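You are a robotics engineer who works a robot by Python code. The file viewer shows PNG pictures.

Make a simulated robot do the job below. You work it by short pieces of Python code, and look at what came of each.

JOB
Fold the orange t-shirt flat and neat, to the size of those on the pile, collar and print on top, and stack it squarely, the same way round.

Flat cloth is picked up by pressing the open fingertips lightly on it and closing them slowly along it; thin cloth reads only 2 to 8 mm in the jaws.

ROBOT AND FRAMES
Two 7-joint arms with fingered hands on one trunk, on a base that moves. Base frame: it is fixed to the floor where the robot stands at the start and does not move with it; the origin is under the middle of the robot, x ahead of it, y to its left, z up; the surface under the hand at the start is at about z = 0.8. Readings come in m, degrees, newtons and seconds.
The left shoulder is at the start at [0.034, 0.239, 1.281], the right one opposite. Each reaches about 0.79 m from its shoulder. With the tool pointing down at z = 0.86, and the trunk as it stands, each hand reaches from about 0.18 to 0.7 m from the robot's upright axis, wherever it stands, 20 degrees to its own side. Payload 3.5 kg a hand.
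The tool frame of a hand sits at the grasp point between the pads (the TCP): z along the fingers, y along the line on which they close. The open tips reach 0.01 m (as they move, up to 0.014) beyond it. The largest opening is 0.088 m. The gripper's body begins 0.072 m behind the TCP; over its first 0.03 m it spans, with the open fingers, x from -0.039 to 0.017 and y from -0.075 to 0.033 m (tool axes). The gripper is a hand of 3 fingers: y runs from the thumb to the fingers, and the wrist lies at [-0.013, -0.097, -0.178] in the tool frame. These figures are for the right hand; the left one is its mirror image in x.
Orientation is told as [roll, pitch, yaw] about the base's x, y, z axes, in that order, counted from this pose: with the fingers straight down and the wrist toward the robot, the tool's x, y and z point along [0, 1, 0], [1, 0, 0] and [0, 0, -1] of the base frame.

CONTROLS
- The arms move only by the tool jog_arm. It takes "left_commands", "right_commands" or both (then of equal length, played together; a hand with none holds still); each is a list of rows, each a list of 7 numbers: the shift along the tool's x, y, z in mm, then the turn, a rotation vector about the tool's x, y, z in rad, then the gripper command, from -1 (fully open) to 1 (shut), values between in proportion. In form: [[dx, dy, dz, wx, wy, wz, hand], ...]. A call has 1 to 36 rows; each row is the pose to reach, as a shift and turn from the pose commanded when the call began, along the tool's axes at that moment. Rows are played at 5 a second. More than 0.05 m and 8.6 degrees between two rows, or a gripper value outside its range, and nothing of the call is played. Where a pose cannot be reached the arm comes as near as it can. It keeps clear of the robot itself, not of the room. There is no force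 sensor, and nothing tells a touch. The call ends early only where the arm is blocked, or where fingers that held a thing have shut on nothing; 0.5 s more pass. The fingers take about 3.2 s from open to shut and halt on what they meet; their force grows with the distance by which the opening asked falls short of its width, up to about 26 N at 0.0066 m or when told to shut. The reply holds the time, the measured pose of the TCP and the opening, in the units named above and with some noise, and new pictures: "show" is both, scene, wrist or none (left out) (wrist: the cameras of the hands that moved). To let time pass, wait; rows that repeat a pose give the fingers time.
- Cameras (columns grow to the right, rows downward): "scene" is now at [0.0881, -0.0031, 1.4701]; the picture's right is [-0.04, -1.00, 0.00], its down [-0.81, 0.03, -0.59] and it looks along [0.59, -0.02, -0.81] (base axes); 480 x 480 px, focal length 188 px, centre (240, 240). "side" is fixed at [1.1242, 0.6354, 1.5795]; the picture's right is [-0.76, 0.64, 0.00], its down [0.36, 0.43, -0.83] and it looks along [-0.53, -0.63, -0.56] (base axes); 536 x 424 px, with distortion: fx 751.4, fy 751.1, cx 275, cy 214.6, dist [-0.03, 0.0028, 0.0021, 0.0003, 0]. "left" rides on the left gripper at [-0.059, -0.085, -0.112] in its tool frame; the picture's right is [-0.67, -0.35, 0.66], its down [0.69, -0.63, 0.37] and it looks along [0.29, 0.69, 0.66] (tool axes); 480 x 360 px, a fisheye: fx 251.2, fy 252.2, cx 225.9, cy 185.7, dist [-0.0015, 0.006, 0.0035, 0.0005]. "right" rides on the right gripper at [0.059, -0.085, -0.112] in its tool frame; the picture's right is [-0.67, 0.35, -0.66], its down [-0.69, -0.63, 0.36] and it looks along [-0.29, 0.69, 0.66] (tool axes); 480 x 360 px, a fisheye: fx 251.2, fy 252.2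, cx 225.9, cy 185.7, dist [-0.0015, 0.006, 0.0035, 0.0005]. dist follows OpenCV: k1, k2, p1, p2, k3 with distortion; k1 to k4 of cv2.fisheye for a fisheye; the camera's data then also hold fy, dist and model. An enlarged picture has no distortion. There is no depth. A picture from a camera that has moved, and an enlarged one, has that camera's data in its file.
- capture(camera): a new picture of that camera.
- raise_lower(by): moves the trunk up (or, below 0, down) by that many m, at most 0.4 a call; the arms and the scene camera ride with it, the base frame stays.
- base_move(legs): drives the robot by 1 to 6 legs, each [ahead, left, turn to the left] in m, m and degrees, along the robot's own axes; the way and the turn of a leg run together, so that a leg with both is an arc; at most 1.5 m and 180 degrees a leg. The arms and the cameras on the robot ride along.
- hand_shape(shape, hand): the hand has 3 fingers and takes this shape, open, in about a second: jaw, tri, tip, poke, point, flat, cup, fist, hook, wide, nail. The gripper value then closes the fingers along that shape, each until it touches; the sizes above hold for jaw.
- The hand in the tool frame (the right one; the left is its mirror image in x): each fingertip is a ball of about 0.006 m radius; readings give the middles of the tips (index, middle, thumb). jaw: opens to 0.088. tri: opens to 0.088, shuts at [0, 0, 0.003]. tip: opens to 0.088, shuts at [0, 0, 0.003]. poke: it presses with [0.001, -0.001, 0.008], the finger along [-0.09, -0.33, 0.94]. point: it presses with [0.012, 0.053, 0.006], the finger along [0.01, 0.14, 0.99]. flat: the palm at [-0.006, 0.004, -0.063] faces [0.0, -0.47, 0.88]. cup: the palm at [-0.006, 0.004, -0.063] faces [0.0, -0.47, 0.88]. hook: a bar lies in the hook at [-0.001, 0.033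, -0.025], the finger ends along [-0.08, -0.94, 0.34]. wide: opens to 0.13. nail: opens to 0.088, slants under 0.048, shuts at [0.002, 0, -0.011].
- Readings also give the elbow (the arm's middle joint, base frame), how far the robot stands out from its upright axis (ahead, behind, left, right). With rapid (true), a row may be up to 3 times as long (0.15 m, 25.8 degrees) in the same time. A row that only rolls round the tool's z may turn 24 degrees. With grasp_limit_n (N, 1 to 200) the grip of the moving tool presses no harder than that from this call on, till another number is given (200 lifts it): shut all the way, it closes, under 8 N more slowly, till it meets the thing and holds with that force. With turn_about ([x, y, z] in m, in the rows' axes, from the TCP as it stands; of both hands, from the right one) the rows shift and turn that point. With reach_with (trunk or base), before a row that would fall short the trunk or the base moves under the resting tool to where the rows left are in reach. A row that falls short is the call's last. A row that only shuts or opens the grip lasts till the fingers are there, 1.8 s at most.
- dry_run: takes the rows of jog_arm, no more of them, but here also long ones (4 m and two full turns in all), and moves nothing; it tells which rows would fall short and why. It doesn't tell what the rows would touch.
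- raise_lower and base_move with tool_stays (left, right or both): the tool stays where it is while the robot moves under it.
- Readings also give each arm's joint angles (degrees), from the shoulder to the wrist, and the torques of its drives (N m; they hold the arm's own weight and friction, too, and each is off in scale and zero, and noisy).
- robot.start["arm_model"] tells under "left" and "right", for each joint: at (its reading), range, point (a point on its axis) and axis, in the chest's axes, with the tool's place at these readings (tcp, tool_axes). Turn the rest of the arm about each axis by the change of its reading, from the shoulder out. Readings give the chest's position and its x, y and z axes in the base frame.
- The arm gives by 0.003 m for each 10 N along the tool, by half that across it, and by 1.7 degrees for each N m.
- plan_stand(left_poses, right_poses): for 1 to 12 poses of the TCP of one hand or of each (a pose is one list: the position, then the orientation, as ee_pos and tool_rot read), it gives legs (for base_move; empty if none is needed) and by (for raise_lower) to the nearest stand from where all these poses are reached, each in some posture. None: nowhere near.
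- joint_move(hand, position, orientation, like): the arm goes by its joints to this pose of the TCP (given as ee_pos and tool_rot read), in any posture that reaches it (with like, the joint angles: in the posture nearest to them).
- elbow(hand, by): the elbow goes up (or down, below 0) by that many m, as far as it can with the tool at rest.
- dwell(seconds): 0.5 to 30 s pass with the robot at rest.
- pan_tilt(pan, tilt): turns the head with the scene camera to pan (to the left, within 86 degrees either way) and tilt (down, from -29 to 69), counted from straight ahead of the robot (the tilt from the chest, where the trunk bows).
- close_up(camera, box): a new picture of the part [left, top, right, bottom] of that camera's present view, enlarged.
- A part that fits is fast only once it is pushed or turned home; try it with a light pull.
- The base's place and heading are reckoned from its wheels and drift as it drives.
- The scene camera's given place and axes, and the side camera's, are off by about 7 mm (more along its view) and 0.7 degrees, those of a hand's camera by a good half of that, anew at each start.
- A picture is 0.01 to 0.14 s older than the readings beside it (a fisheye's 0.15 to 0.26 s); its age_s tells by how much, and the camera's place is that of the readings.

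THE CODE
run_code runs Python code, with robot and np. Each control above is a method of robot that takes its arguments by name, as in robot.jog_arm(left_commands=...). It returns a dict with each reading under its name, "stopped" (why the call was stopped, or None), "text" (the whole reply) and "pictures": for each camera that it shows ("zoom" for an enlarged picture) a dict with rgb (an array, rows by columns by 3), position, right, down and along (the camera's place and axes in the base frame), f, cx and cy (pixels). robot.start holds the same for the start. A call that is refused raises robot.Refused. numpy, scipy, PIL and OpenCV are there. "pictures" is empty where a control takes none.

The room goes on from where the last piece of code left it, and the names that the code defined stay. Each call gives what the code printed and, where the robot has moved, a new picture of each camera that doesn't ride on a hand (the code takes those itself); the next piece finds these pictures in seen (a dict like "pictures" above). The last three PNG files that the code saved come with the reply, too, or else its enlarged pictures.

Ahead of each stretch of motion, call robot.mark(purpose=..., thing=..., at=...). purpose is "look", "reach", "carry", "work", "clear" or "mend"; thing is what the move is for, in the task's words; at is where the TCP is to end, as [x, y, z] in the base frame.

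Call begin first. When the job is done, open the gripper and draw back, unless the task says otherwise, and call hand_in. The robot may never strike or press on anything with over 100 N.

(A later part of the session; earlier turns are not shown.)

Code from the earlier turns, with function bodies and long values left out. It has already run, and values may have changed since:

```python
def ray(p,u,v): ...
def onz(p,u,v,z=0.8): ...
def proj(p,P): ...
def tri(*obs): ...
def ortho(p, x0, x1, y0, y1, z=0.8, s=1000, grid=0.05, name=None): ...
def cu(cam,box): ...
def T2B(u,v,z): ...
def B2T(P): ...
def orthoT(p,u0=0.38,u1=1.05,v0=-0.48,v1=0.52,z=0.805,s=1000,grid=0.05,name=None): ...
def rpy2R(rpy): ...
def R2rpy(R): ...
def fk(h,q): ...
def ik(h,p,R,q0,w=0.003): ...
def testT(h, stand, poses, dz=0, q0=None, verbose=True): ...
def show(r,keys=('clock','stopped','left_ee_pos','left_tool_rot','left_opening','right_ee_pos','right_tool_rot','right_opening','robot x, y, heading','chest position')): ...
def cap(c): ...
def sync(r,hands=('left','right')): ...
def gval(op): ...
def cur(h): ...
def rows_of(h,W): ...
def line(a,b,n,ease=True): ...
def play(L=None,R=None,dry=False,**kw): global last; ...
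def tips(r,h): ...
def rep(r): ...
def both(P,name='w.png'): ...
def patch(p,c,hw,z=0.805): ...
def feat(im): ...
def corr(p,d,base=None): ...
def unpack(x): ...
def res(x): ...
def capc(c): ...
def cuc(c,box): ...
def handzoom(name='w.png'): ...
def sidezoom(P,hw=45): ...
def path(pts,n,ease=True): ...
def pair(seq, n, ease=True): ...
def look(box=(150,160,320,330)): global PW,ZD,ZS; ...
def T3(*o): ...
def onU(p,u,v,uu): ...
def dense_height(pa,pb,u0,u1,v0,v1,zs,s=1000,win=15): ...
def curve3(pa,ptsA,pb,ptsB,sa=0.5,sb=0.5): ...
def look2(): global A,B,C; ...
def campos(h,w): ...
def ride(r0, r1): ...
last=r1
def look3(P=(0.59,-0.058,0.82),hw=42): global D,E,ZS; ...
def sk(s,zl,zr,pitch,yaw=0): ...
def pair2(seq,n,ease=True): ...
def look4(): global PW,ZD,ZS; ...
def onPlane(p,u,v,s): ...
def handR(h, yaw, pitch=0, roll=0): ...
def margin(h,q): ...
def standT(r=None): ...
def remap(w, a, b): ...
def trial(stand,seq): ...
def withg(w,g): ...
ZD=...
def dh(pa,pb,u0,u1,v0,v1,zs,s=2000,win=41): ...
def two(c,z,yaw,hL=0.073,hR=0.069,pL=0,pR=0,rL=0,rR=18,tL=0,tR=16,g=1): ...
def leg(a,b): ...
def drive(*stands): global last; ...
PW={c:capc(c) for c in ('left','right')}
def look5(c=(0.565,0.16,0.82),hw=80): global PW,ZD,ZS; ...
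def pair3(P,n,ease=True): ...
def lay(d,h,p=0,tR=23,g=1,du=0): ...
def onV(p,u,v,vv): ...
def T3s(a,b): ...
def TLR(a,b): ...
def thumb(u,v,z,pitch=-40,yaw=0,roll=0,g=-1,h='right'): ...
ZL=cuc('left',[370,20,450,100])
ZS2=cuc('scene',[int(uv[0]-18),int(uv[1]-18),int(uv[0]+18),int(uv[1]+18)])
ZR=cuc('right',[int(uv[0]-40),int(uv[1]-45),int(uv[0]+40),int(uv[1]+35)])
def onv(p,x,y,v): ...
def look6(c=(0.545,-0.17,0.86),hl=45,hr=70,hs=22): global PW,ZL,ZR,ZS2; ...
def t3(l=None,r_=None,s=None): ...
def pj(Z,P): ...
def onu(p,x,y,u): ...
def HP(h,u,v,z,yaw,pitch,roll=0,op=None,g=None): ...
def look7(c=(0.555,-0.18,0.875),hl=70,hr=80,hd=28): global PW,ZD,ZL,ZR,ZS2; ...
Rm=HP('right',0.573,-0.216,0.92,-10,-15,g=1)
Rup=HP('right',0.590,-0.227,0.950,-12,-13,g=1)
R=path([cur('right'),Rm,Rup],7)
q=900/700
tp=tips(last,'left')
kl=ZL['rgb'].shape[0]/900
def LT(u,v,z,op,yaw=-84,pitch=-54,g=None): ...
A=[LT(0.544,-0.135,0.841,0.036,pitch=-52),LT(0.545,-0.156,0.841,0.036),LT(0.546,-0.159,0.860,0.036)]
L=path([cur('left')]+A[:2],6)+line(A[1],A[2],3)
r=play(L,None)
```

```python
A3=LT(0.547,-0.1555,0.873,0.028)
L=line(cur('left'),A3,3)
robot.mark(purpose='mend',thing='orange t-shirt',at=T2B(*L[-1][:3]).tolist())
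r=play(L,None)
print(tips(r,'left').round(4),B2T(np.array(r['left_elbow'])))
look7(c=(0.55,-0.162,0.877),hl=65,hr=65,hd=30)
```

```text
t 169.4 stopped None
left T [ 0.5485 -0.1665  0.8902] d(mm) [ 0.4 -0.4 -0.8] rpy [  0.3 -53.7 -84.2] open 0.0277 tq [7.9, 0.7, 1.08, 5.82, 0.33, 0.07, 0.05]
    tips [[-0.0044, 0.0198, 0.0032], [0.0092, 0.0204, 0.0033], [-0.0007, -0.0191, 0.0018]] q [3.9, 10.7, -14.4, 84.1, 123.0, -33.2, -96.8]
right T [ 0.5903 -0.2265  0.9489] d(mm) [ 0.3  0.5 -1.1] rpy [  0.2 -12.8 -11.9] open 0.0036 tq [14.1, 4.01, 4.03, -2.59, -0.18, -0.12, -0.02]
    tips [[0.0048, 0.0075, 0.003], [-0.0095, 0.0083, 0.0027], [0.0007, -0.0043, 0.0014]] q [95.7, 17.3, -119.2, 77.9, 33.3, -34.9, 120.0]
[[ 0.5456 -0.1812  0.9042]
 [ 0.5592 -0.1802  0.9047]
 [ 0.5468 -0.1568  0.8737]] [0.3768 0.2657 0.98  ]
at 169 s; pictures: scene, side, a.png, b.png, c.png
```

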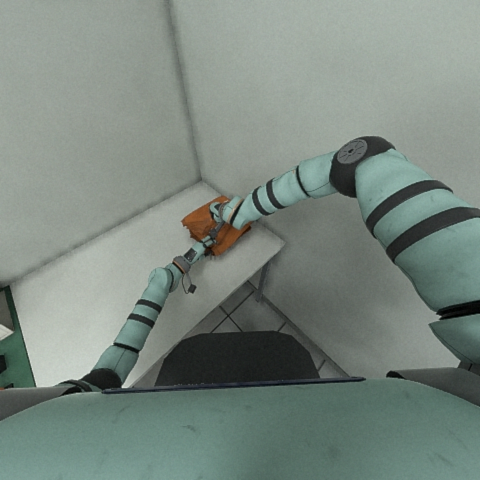

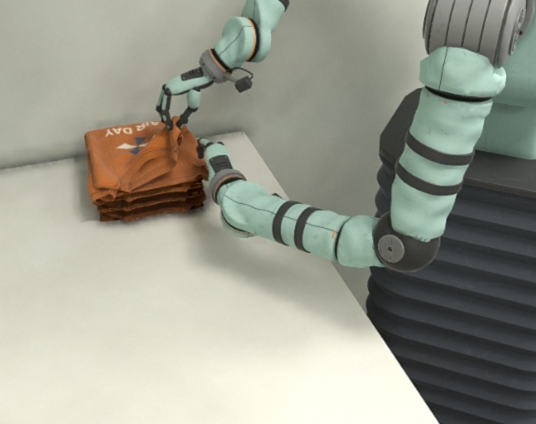

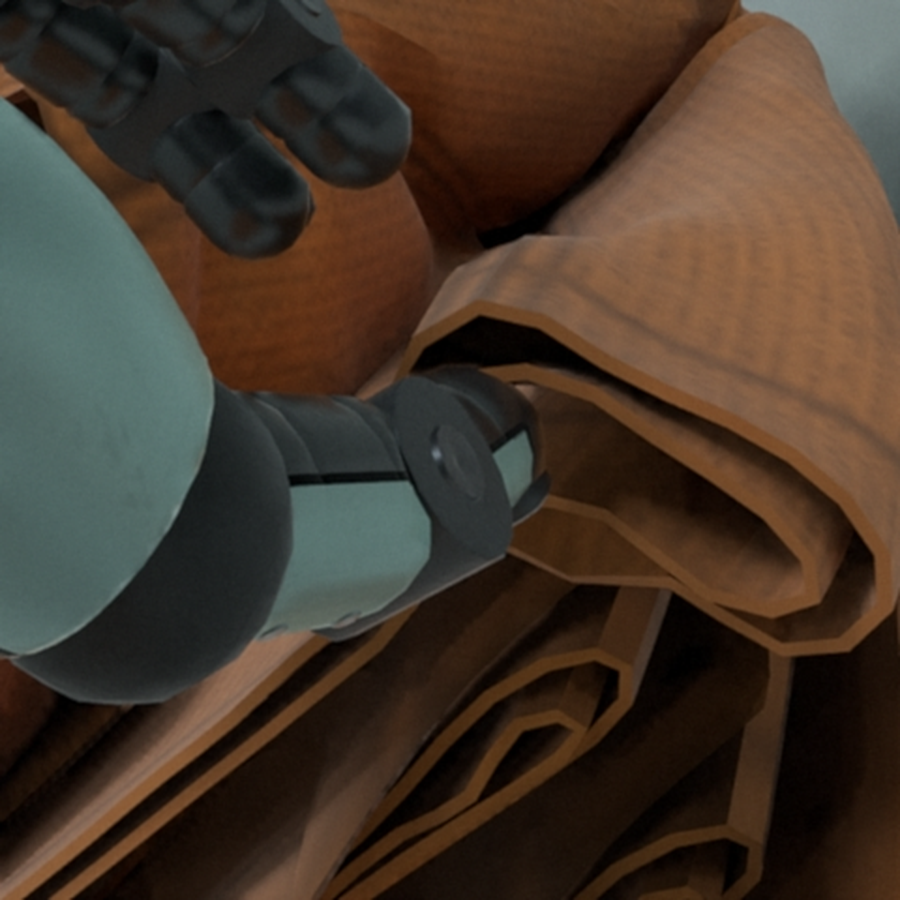

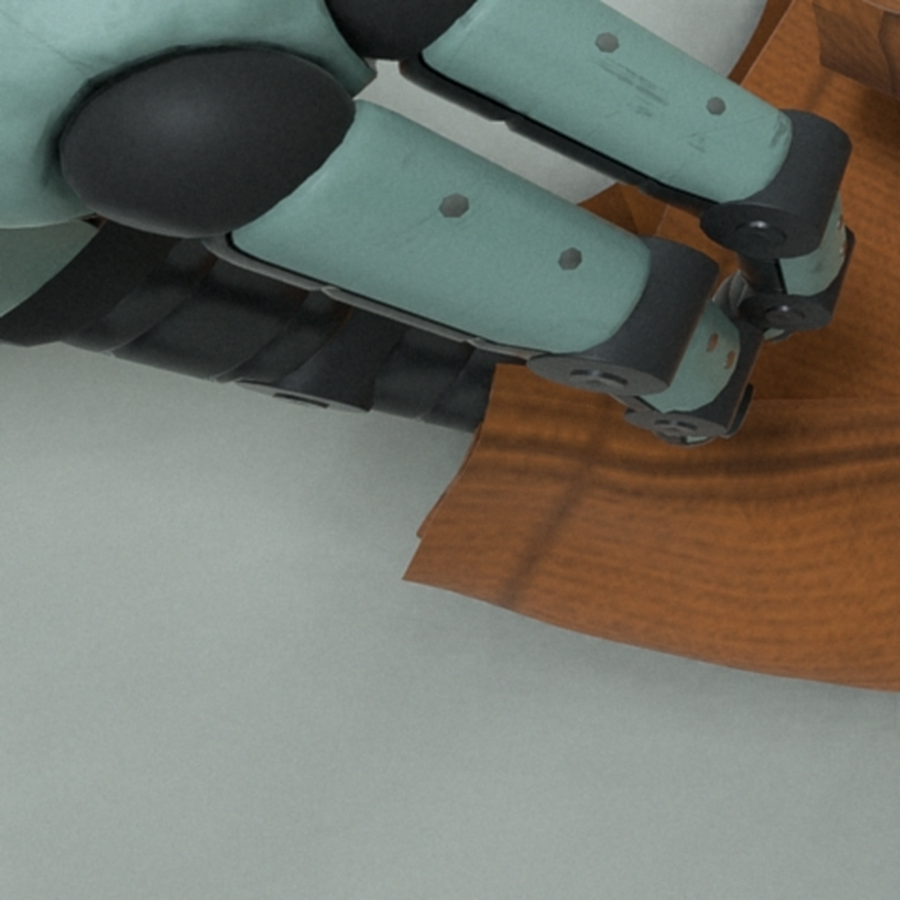

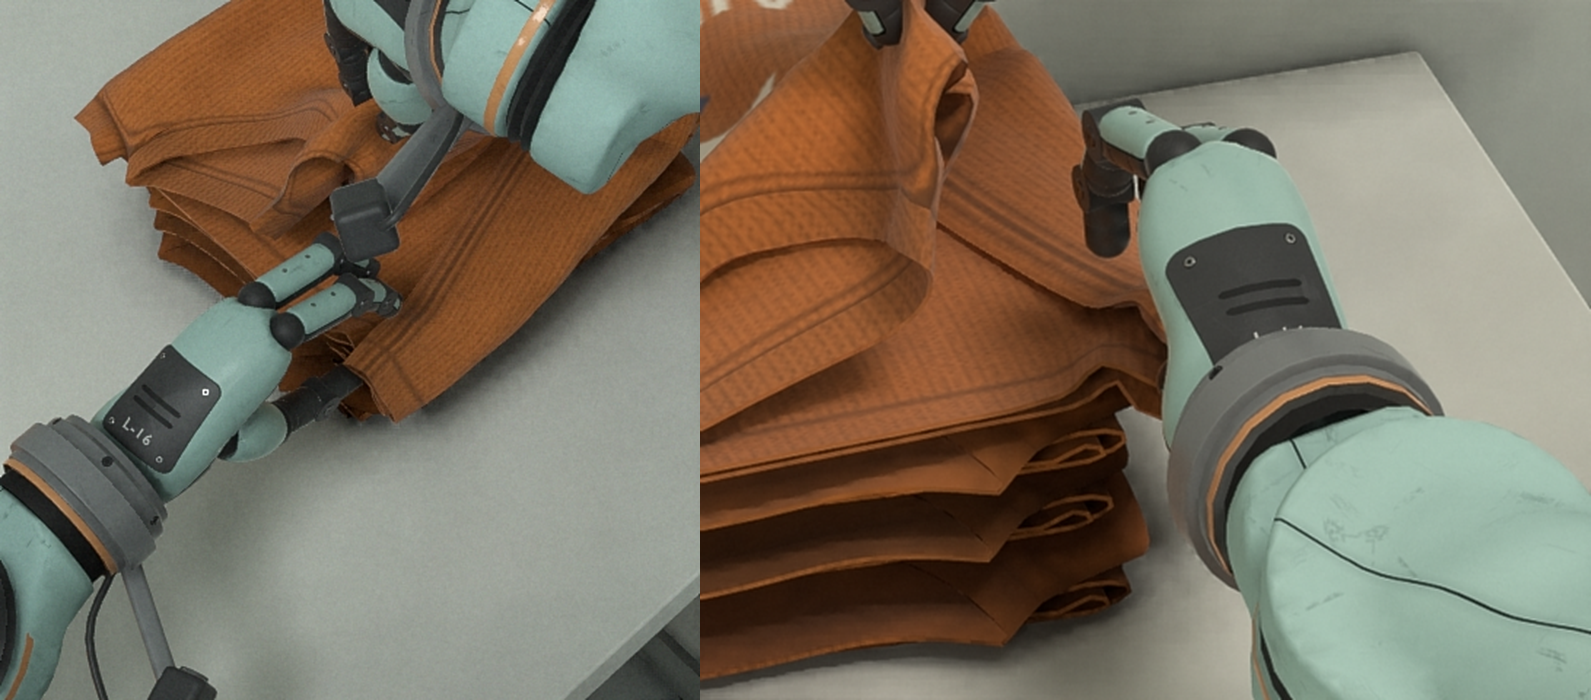

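```python
L=[LT(0.546,-0.161,0.8745,0.027),LT(0.5455,-0.165,0.875,0.024)]+[LT(0.5455,-0.166,0.875,op) for op in (0.019,0.014,0.009,0.004)]+[LT(0.5455,-0.166,0.875,0.0,g=1)]*2
robot.mark(purpose='mend',thing='orange t-shirt',at=T2B(*L[-1][:3]).tolist())
r=play(L,None)
print(tips(r,'left').round(4),B2T(np.array(r['left_elbow'])))
look7(c=(0.56,-0.172,0.885),hl=80,hr=75,hd=36)
```

```text
t 171.5 stopped None
left T [ 0.5466 -0.169   0.8809] d(mm) [ 0.8 -0.7 -0.8] rpy [  0.3 -53.7 -84.2] open 0.0 tq [7.24, 0.87, 0.83, 5.62, 0.28, 0.09, -0.01]
    tips [[-0.0057, 0.0041, 0.005], [0.0088, 0.0, 0.0031], [-0.0002, -0.0044, 0.0039]] q [4.1, 8.9, -13.2, 81.7, 124.0, -35.1, -98.9]
right T [ 0.5903 -0.2266  0.9489] d(mm) [ 0.3  0.4 -1.1] rpy [  0.2 -12.8 -11.9] open 0.0036 tq [14.12, 4.14, 4.08, -2.45, -0.18, -0.13, 0.0]
    tips [[0.0048, 0.0075, 0.003], [-0.0095, 0.0083, 0.0027], [0.0007, -0.0043, 0.0014]] q [95.7, 17.3, -119.2, 77.9, 33.3, -34.9, 120.0]
[[ 0.5416 -0.1761  0.8812]
 [ 0.5556 -0.1706  0.8791]
 [ 0.5465 -0.1696  0.875 ]] [0.3721 0.2585 0.978 ]
at 173 s; pictures: scene, side, a.png, b.png, c.png
```

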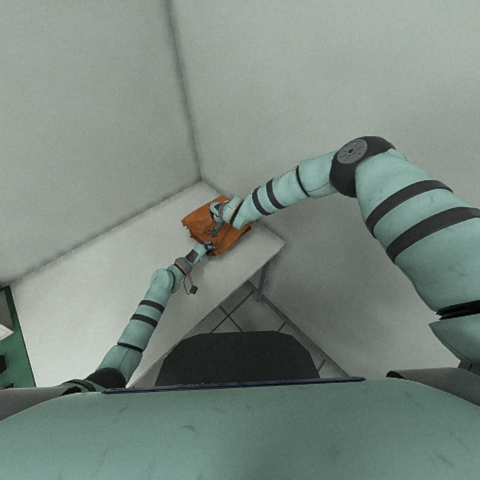

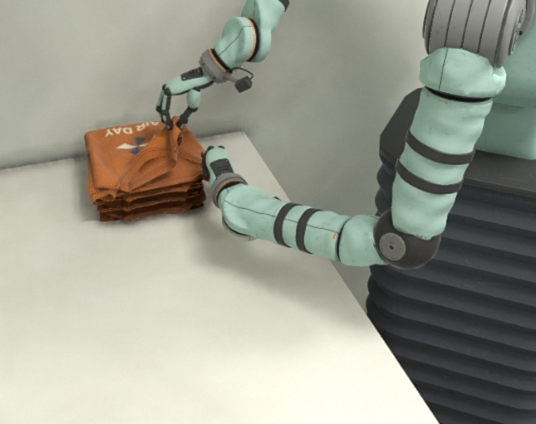

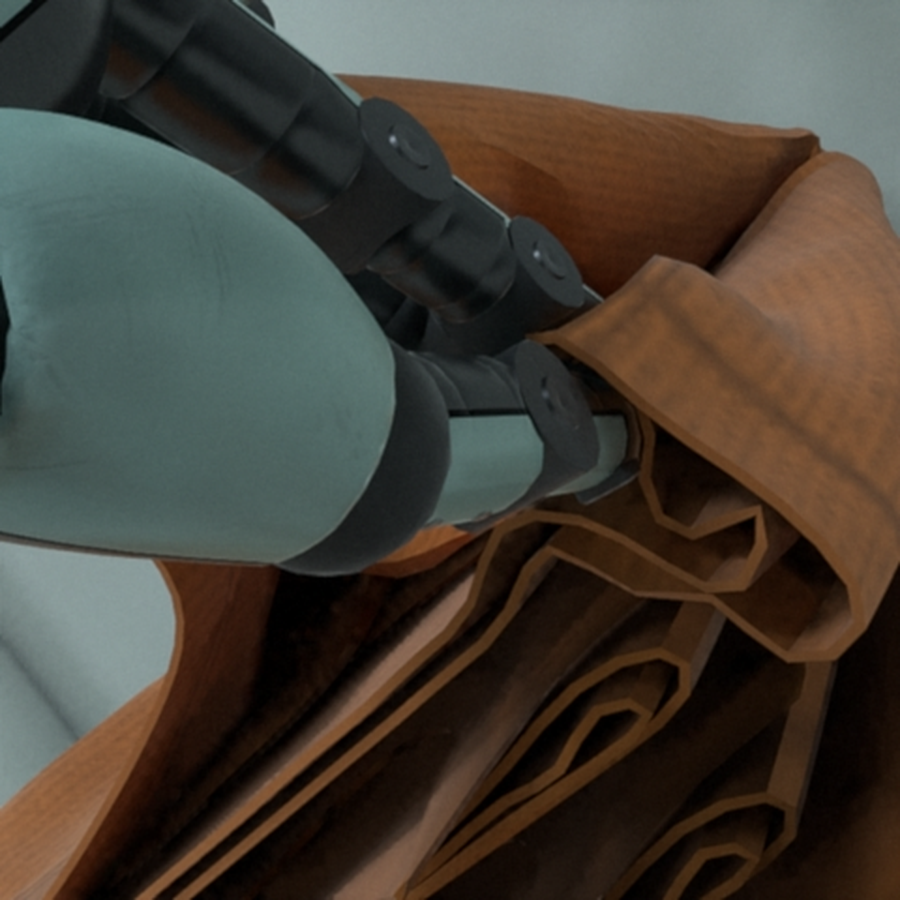

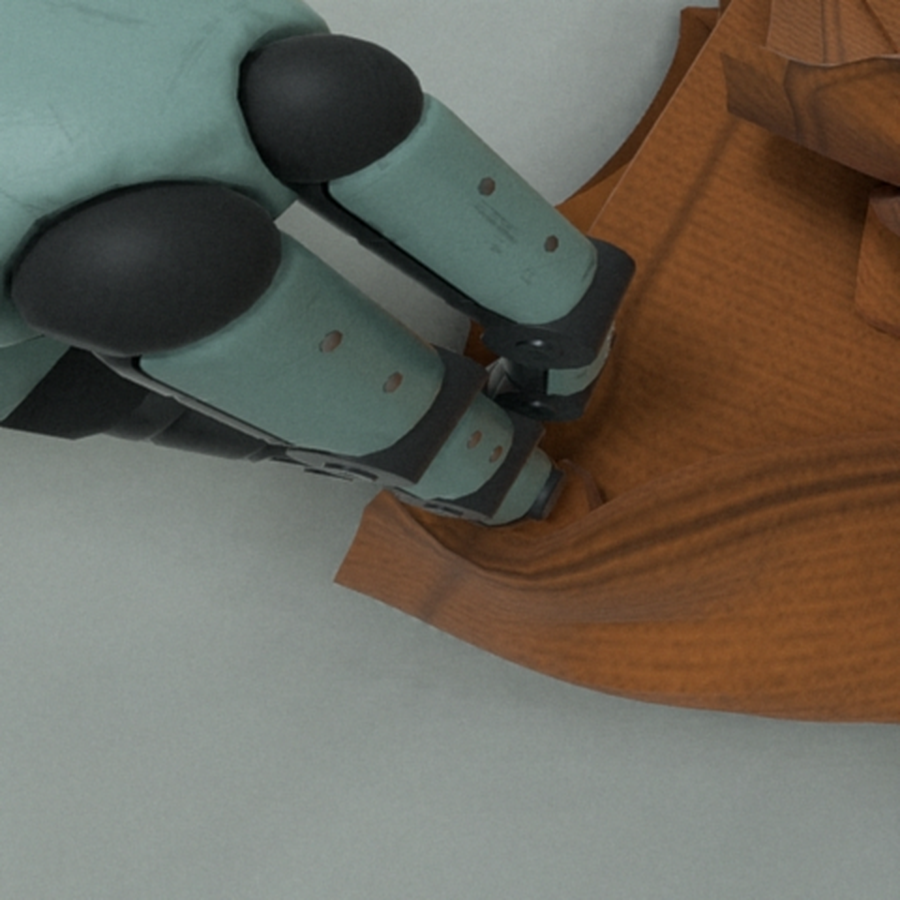

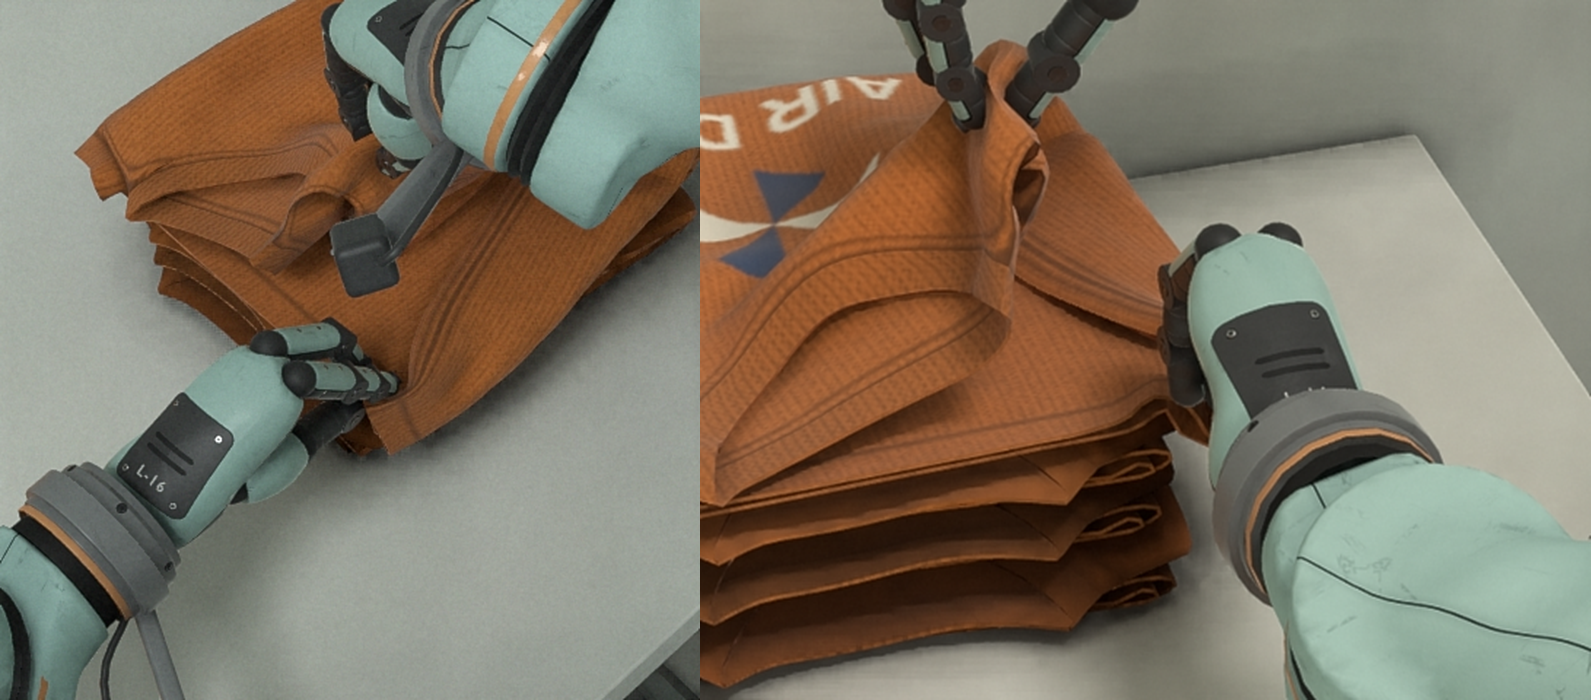

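```python
def t4(l=None,r_=None,s=None,d=None):
    o=[]
    for Z,a,sz,off in ((ZL,l,900,0),(ZR,r_,900,0),(ZS2,s,700,0),(ZD,d,700,700)):
        if a is not None:
            kk=Z['rgb'].shape[0]/sz; o.append((Z,(a[0]-off)*kk,a[1]*kk))
    X,e=T3(*o); return X.round(4),e
print('collar tip',t4(None,(722,55),(272,272),(1008,322)))
print('collar tip2',t4(None,(728,115),(285,270),(1012,285)))
print('thumb R',t4(None,None,(392,165),(1018,112)))
```

```text
collar tip (array([ 0.6038, -0.163 ,  0.9103]), array([0.0032, 0.0035, 0.0011]))
collar tip2 (array([ 0.5971, -0.1694,  0.9136]), array([0.0043, 0.0004, 0.0046]))
thumb R (array([ 0.5851, -0.2232,  0.9462]), array([0.001, 0.001]))
at 173 s; pictures: none, as the robot has not moved
```

```python
Rup2=HP('right',0.610,-0.238,0.963,-15,-12,roll=12,g=1)
R=line(cur('right'),Rup2,6)+[Rup2]*4
L=path([cur('left'),HP('left',0.562,-0.168,0.893,-87,-55,g=1),HP('left',0.588,-0.168,0.893,-92,-56,g=1),HP('left',0.607,-0.170,0.890,-96,-56,g=1)],10)
play(L,R,dry=True)
testT('right',standT(),[Rup2[:6]],q0=np.array(last['right_joint angles']))
robot.mark(purpose='mend',thing='orange t-shirt',at=T2B(*L[-1][:3]).tolist())
r=play(L,R)
print(tips(r,'left').round(4),B2T(np.array(r['right_elbow'])))
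look7(c=(0.58,-0.18,0.88),hl=100,hr=85,hd=42)
```

```text
every row is in reach
left fingertips at the last pose, as now bent (base frame): [[0.498, -0.379, 0.89], [0.514, -0.378, 0.885], [0.506, -0.377, 0.885]]
right fingertips at the last pose, as now bent (base frame): [[0.495, -0.441, 0.962], [0.486, -0.453, 0.959], [0.482, -0.437, 0.96]]
right [  0.61   -0.238   0.963  12.    -12.    -15.   ] q [  94.   19. -117.   70.   32.  -19.  118.] err 0.000 0.0 elbow [ 0.25 -0.3   1.29] wr [ 0.47 -0.25  1.11]
t 177.4 stopped None
left T [ 0.6079 -0.1708  0.8894] d(mm) [ 0.9 -0.8 -0.6] rpy [  0.2 -56.1 -96.3] open 0.0 tq [10.11, 3.3, 1.28, 5.4, 0.39, 0.13, 0.11]
    tips [[-0.0059, 0.0021, 0.0042], [0.0088, -0.0053, 0.0004], [0.0012, -0.0032, 0.0031]] q [18.9, 14.9, -8.7, 61.2, 139.5, -59.7, -94.6]
right T [ 0.6103 -0.2377  0.9617] d(mm) [ 0.3  0.3 -1.3] rpy [ 12.  -11.8 -14.8] open 0.0036 tq [14.72, 4.54, 4.14, -2.52, -0.09, -0.03, 0.0]
    tips [[0.0048, 0.0075, 0.003], [-0.0095, 0.0083, 0.0027], [0.0007, -0.0043, 0.0014]] q [93.5, 19.4, -116.7, 70.7, 32.1, -19.3, 117.1]
[[ 0.6015 -0.1748  0.8888]
 [ 0.6169 -0.1691  0.8848]
 [ 0.609  -0.1717  0.885 ]] [ 0.2471 -0.3004  1.287 ]
at 178 s; pictures: scene, side, a.png, b.png, c.png
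```

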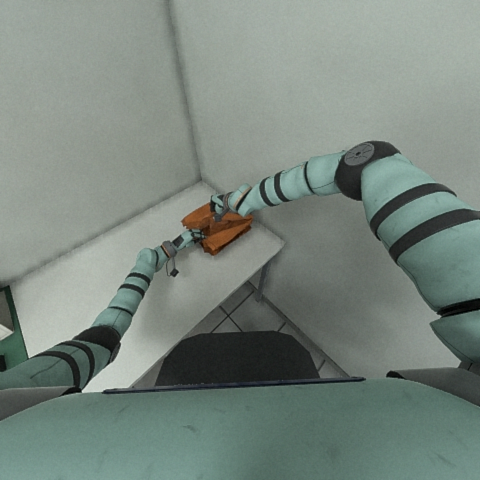

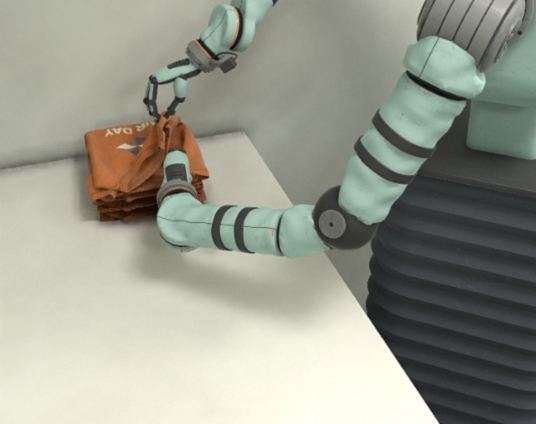

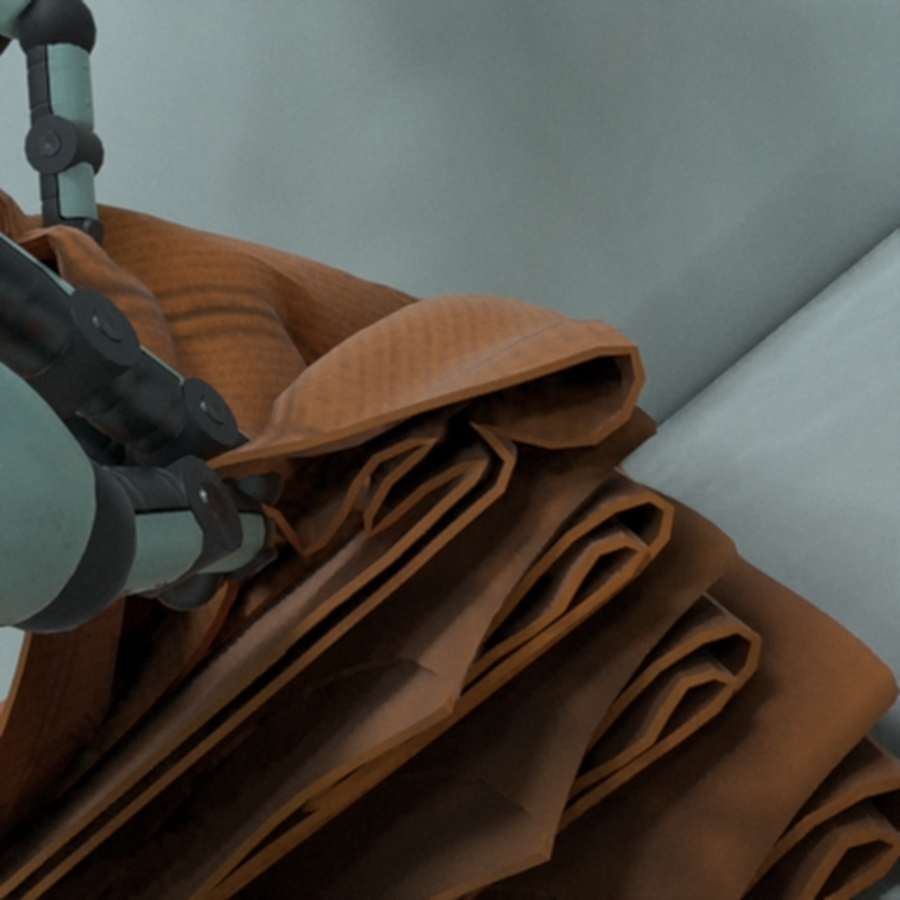

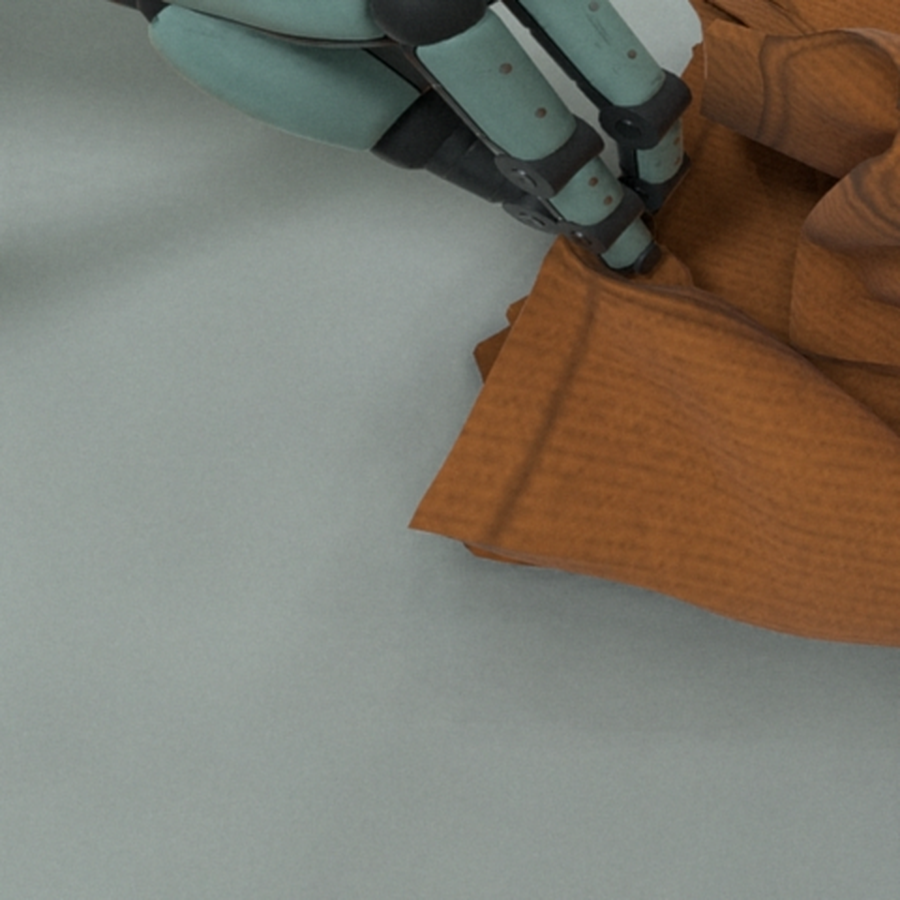

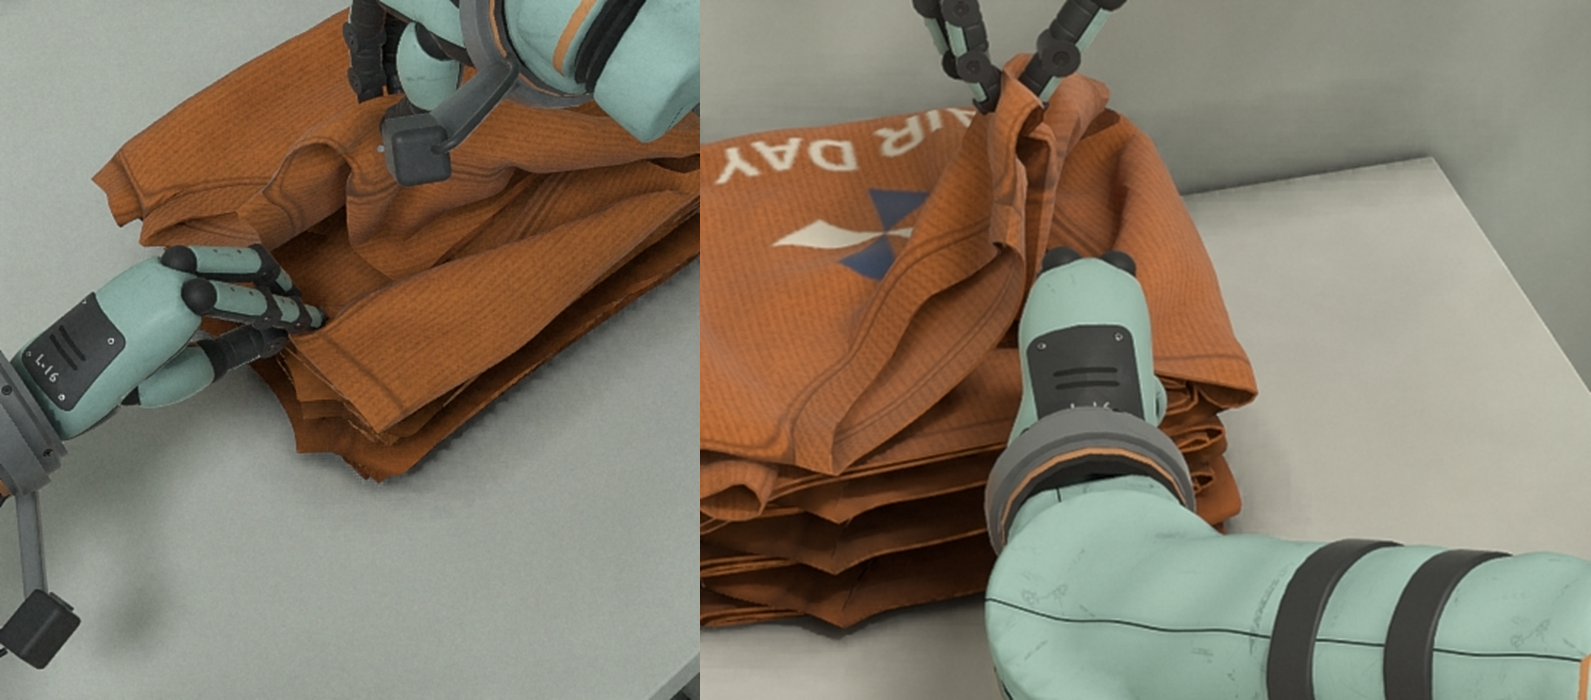

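```python
print('apex',t4((640,350),(410,528),(378,432),(1256,392)))
print('apex',t4((640,350),(410,528)))
print('S edge',t4((212,463),(558,238),(295,340)))
print('pile top corner',t4((670,505),None,(378,443)))
kl=ZL['rgb'].shape[0]/900
for n,a in [('body bend',(512,452)),('S bend',(478,425)),('inner bend',(488,465)),('inner low',(305,550))]:
    print(n,[onv(ZL,a[0]*kl,a[1]*kl,v).round(4) for v in (-0.160,-0.168)])
sc=capc('scene'); uv=proj(sc,T2B(0.63,-0.26,0.87))[0]; hw=48
ZS=cuc('scene',[int(uv[0]-hw),int(uv[1]-hw),int(uv[0]+hw),int(uv[1]+hw)])
orthoT(ZS,0.48,0.80,-0.44,-0.10,z=0.875,s=2600,grid=0.02,name='o1.png')
both(PW)
```

```text
apex (array([ 0.5461, -0.1633,  0.8664]), array([0.0022, 0.0024, 0.0022, 0.0013]))
apex (array([ 0.546 , -0.1627,  0.8647]), array([0.0019, 0.0019]))
S edge (array([ 0.5968, -0.1591,  0.8908]), array([0.0032, 0.0026, 0.0018]))
pile top corner (array([ 0.5575, -0.1679,  0.8459]), array([0.0015, 0.0015]))
body bend [array([ 0.5687, -0.16  ,  0.8661]), array([ 0.5688, -0.168 ,  0.865 ])]
S bend [array([ 0.5694, -0.16  ,  0.8715]), array([ 0.5696, -0.168 ,  0.8708])]
inner bend [array([ 0.5721, -0.16  ,  0.8668]), array([ 0.5725, -0.168 ,  0.8658])]
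inner low [array([ 0.5985, -0.16  ,  0.8742]), array([ 0.6006, -0.168 ,  0.8736])]
at 178 s; pictures: o1.png, w.png
```

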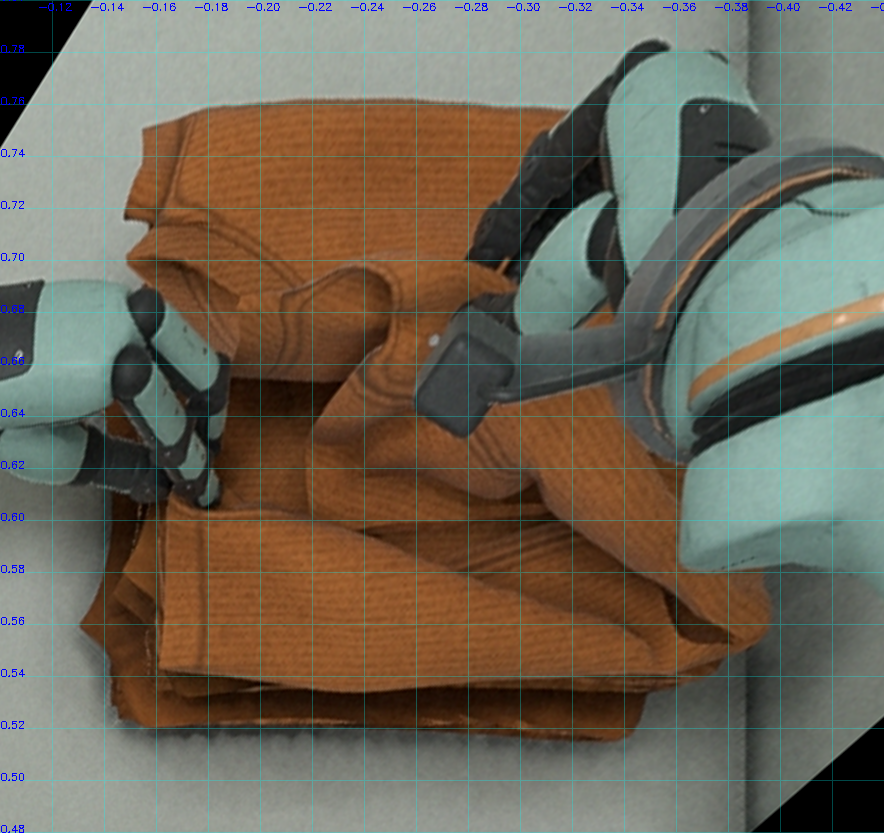

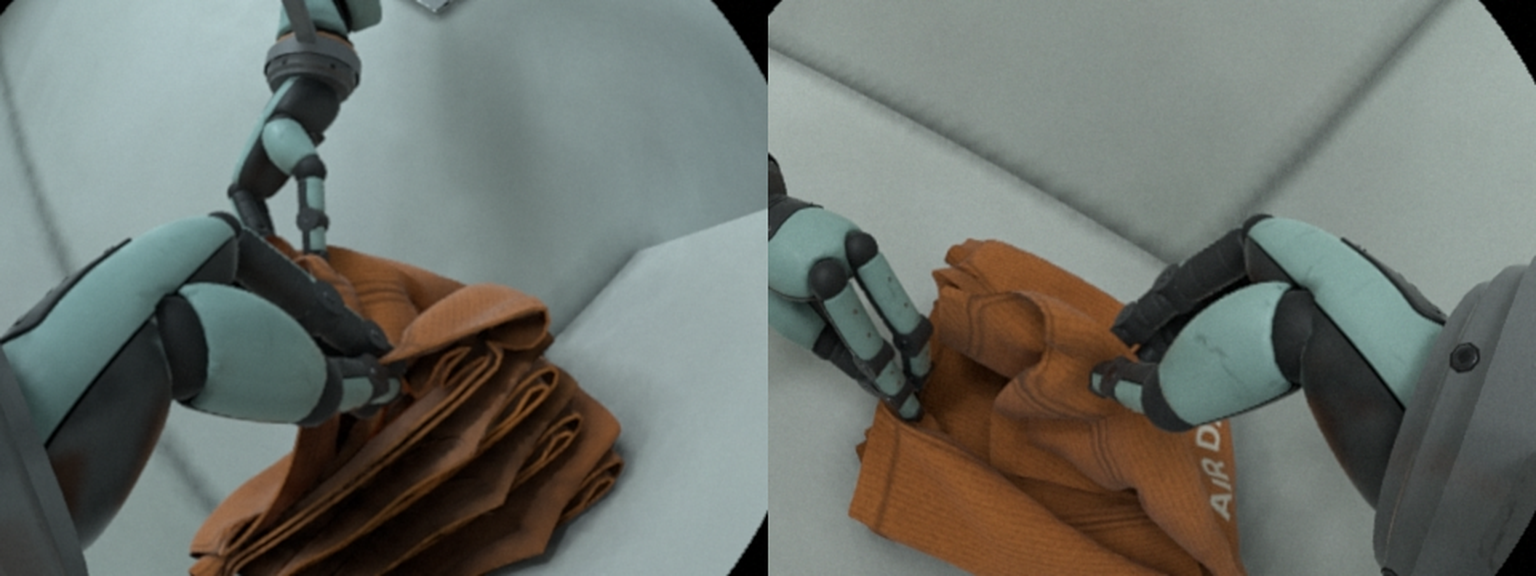

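```python
Rup3=HP('right',0.633,-0.251,0.976,-17,-12,roll=14,g=1)
R=line(cur('right'),Rup3,5)+[Rup3]*4
L=path([cur('left'),HP('left',0.611,-0.178,0.902,-96,-56,g=1),HP('left',0.621,-0.180,0.899,-97,-57,g=1),HP('left',0.624,-0.179,0.889,-97,-58,g=1)],9)
play(L,R,dry=True)
testT('right',standT(),[Rup3[:6]],q0=np.array(last['right_joint angles']))
robot.mark(purpose='mend',thing='orange t-shirt',at=T2B(*L[-1][:3]).tolist())
r=play(L,R)
print(tips(r,'left').round(4),B2T(np.array(r['right_elbow'])))
look7(c=(0.59,-0.2,0.88),hl=105,hr=95,hd=46)
```

```text
every row is in reach
left fingertips at the last pose, as now bent (base frame): [[0.511, -0.392, 0.888], [0.527, -0.393, 0.884], [0.518, -0.392, 0.884]]
right fingertips at the last pose, as now bent (base frame): [[0.511, -0.462, 0.975], [0.503, -0.474, 0.972], [0.498, -0.457, 0.973]]
right [  0.633  -0.251   0.976  14.    -12.    -17.   ] q [  96.   15. -121.   62.   37.  -12.  117.] err 0.000 0.0 elbow [ 0.26 -0.28  1.29] wr [ 0.49 -0.27  1.12]
t 179.8 stopped None
left T [ 0.6245 -0.1796  0.8888] d(mm) [ 0.5 -0.6 -0.2] rpy [  0.2 -58.  -97.2] open 0.0 tq [10.54, 3.37, 1.4, 4.97, 0.38, 0.15, 0.08]
    tips [[-0.0059, 0.0021, 0.0042], [0.0088, -0.0053, 0.0004], [0.0012, -0.0032, 0.0031]] q [24.2, 13.8, -5.8, 51.2, 143.7, -66.6, -96.9]
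right T [ 0.6335 -0.2507  0.9749] d(mm) [ 0.5  0.3 -1.1] rpy [ 13.9 -12.  -17.1] open 0.0034 tq [15.14, 4.5, 3.74, -3.17, -0.06, -0.03, 0.01]
    tips [[0.0048, 0.0075, 0.003], [-0.0095, 0.0083, 0.0027], [0.0007, -0.0043, 0.0014]] q [95.8, 16.0, -120.5, 62.9, 37.4, -12.6, 115.6]
[[ 0.618  -0.1836  0.8883]
 [ 0.6335 -0.1783  0.8841]
 [ 0.6255 -0.1807  0.8844]] [ 0.259  -0.2841  1.292 ]
at 180 s; pictures: scene, side, a.png, b.png, c.png
```

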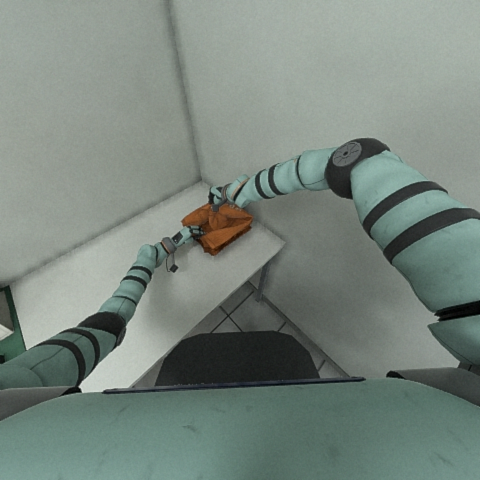

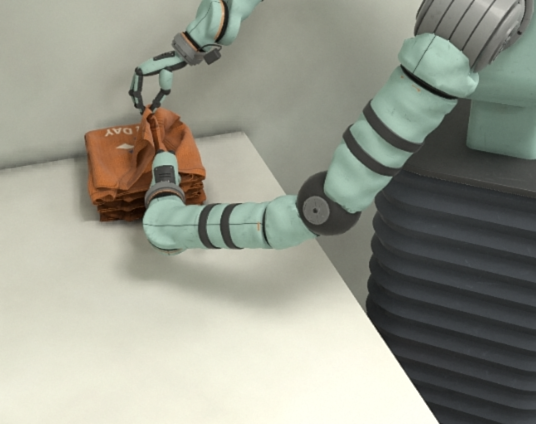

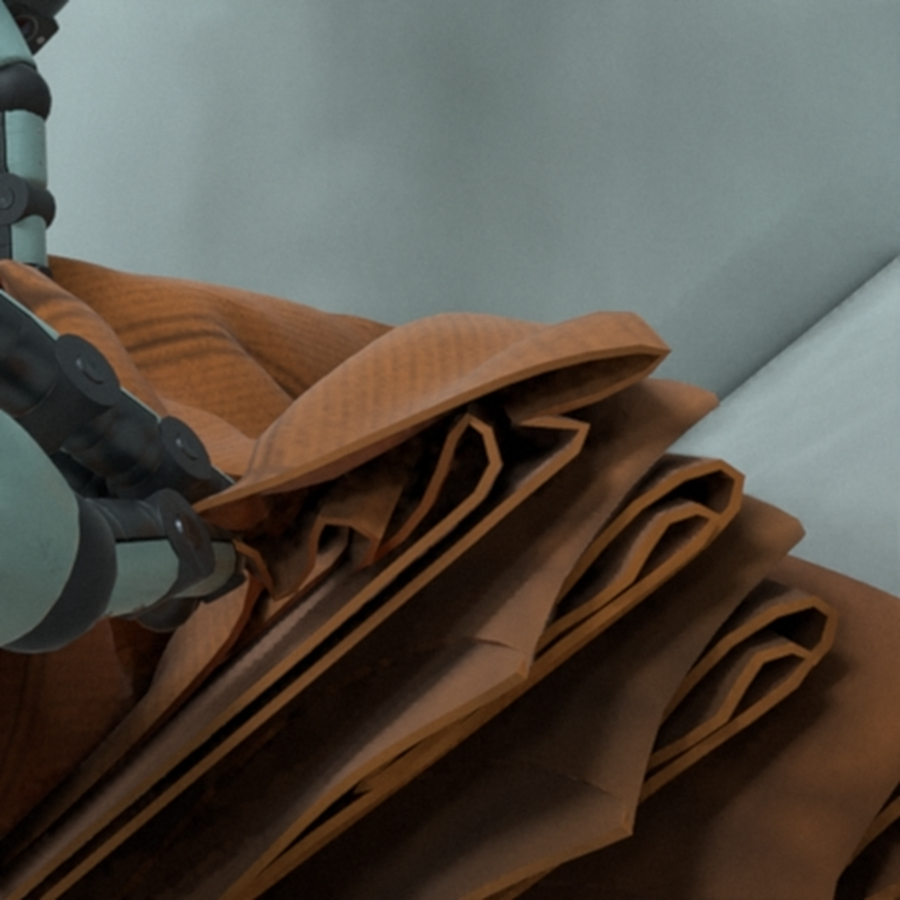

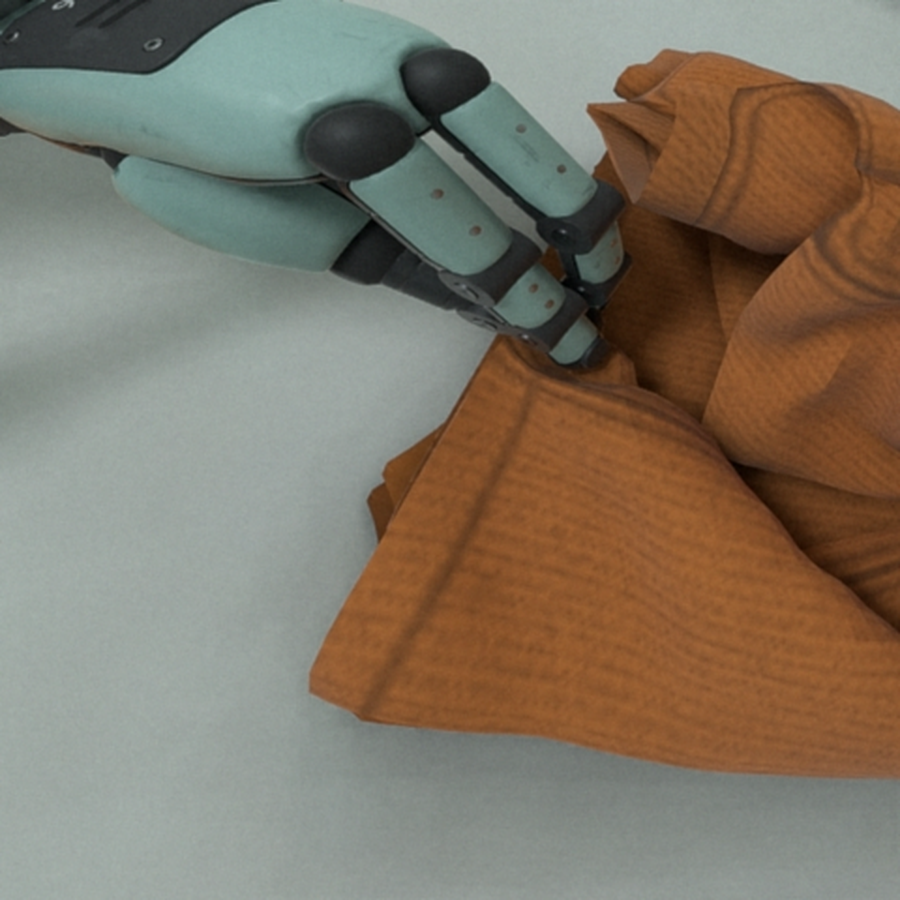

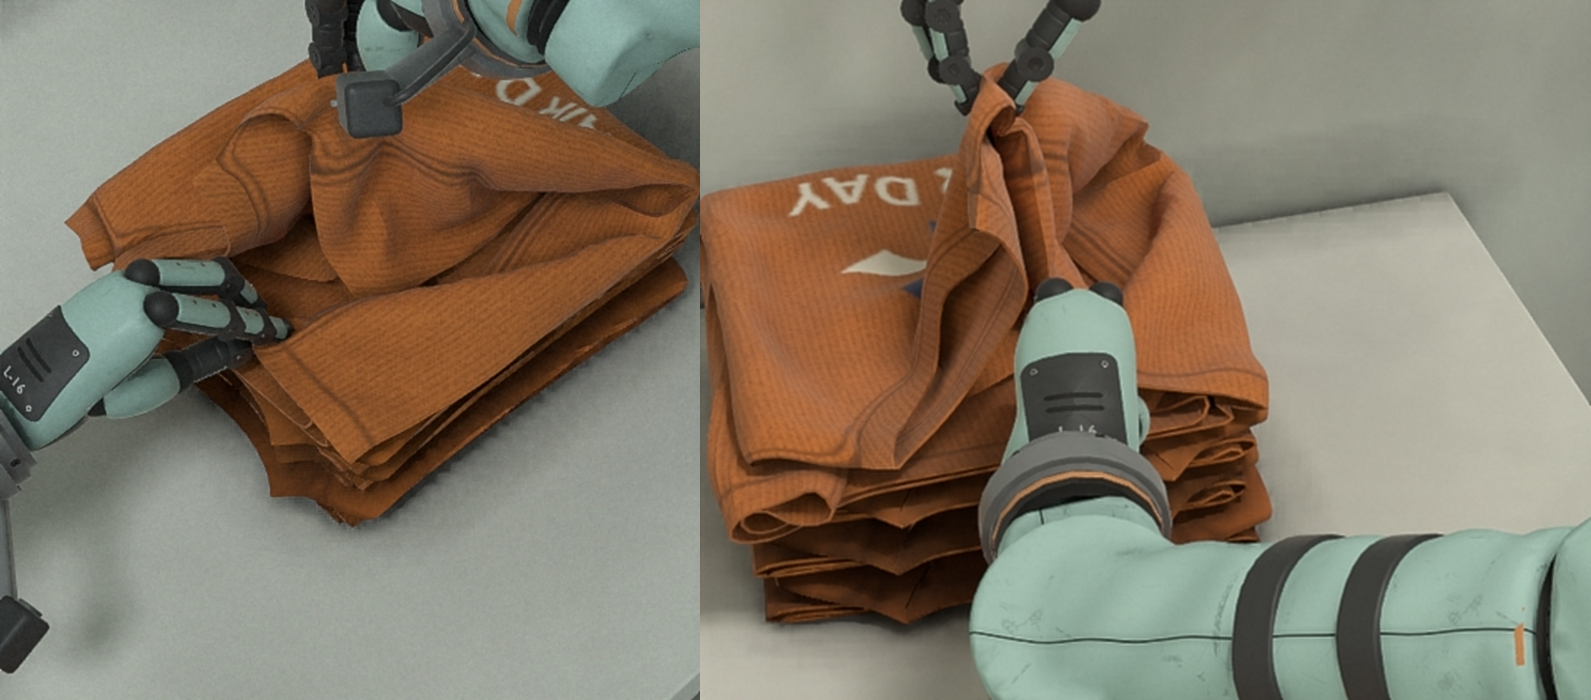

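```python
Rb=HP('right',0.607,-0.236,0.959,-15,-12,roll=11,g=1)
R=line(cur('right'),Rb,5)+[Rb]*8
def LT2(u,v,z,op): return LT(u,v,z,op,yaw=-97,pitch=-58)
l0=cur('left'); l1=list(l0); l1[2]=0.8845
th=(0.6255,-0.177,0.878)
L=line(l0,l1,3)+[LT2(*th,0.004),LT2(*th,0.010),LT2(*th,0.016),LT2(*th,0.021)]
L+=path([L[-1],LT2(0.626,-0.160,0.878,0.022),LT2(0.626,-0.135,0.880,0.022),LT2(0.626,-0.095,0.888,0.022)],6)
print(np.round(L,3)[:,[0,1,2,6]])
play(L,R,dry=True)
robot.mark(purpose='clear',thing='orange t-shirt',at=T2B(*L[-1][:3]).tolist())
r=play(L,R)
print(tips(r,'left').round(4),B2T(np.array(r['right_elbow'])))
look7(c=(0.585,-0.19,0.88),hl=85,hr=95,hd=46)
```

```text
[[ 0.624 -0.179  0.888  1.   ]
 [ 0.624 -0.179  0.886  1.   ]
 [ 0.624 -0.179  0.884  1.   ]
 [ 0.625 -0.18   0.887  0.909]
 [ 0.625 -0.182  0.889  0.773]
 [ 0.625 -0.183  0.892  0.636]
 [ 0.625 -0.184  0.894  0.523]
 [ 0.625 -0.174  0.894  0.505]
 [ 0.625 -0.16   0.895  0.5  ]
 [ 0.625 -0.143  0.896  0.5  ]
 [ 0.625 -0.127  0.899  0.5  ]
 [ 0.625 -0.112  0.902  0.5  ]
 [ 0.625 -0.103  0.904  0.5  ]]
every row is in reach
left fingertips at the last pose, as now bent (base frame): [[0.54, -0.321, 0.903], [0.555, -0.322, 0.899], [0.546, -0.321, 0.9]]
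right fingertips at the last pose, as now bent (base frame): [[0.492, -0.438, 0.958], [0.484, -0.45, 0.955], [0.479, -0.434, 0.956]]
t 182.9 stopped None
left T [ 0.6252 -0.1027  0.9033] d(mm) [ 0.2  0.  -0.9] rpy [  0.3 -57.9 -97.2] open 0.0221 tq [9.03, 3.71, 1.97, 5.15, 0.63, 0.04, 0.03]
    tips [[-0.0057, 0.017, 0.0035], [0.0082, 0.0177, 0.0034], [0.0001, -0.0172, 0.0023]] q [12.5, 20.6, -4.2, 67.9, 144.0, -67.6, -89.3]
right T [ 0.6078 -0.2358  0.958 ] d(mm) [ 0.8  0.2 -1. ] rpy [ 11.1 -11.9 -15.1] open 0.0034 tq [14.73, 3.67, 4.16, -2.71, -0.09, 0.01, 0.0]
    tips [[0.0048, 0.0075, 0.003], [-0.0095, 0.0083, 0.0027], [0.0007, -0.0043, 0.0014]] q [92.6, 19.6, -115.5, 71.5, 32.6, -21.7, 116.3]
[[ 0.6181 -0.1139  0.9158]
 [ 0.6318 -0.1158  0.9165]
 [ 0.6262 -0.0955  0.8875]] [ 0.2452 -0.3011  1.283 ]
at 183 s; pictures: scene, side, a.png, b.png, c.png
```

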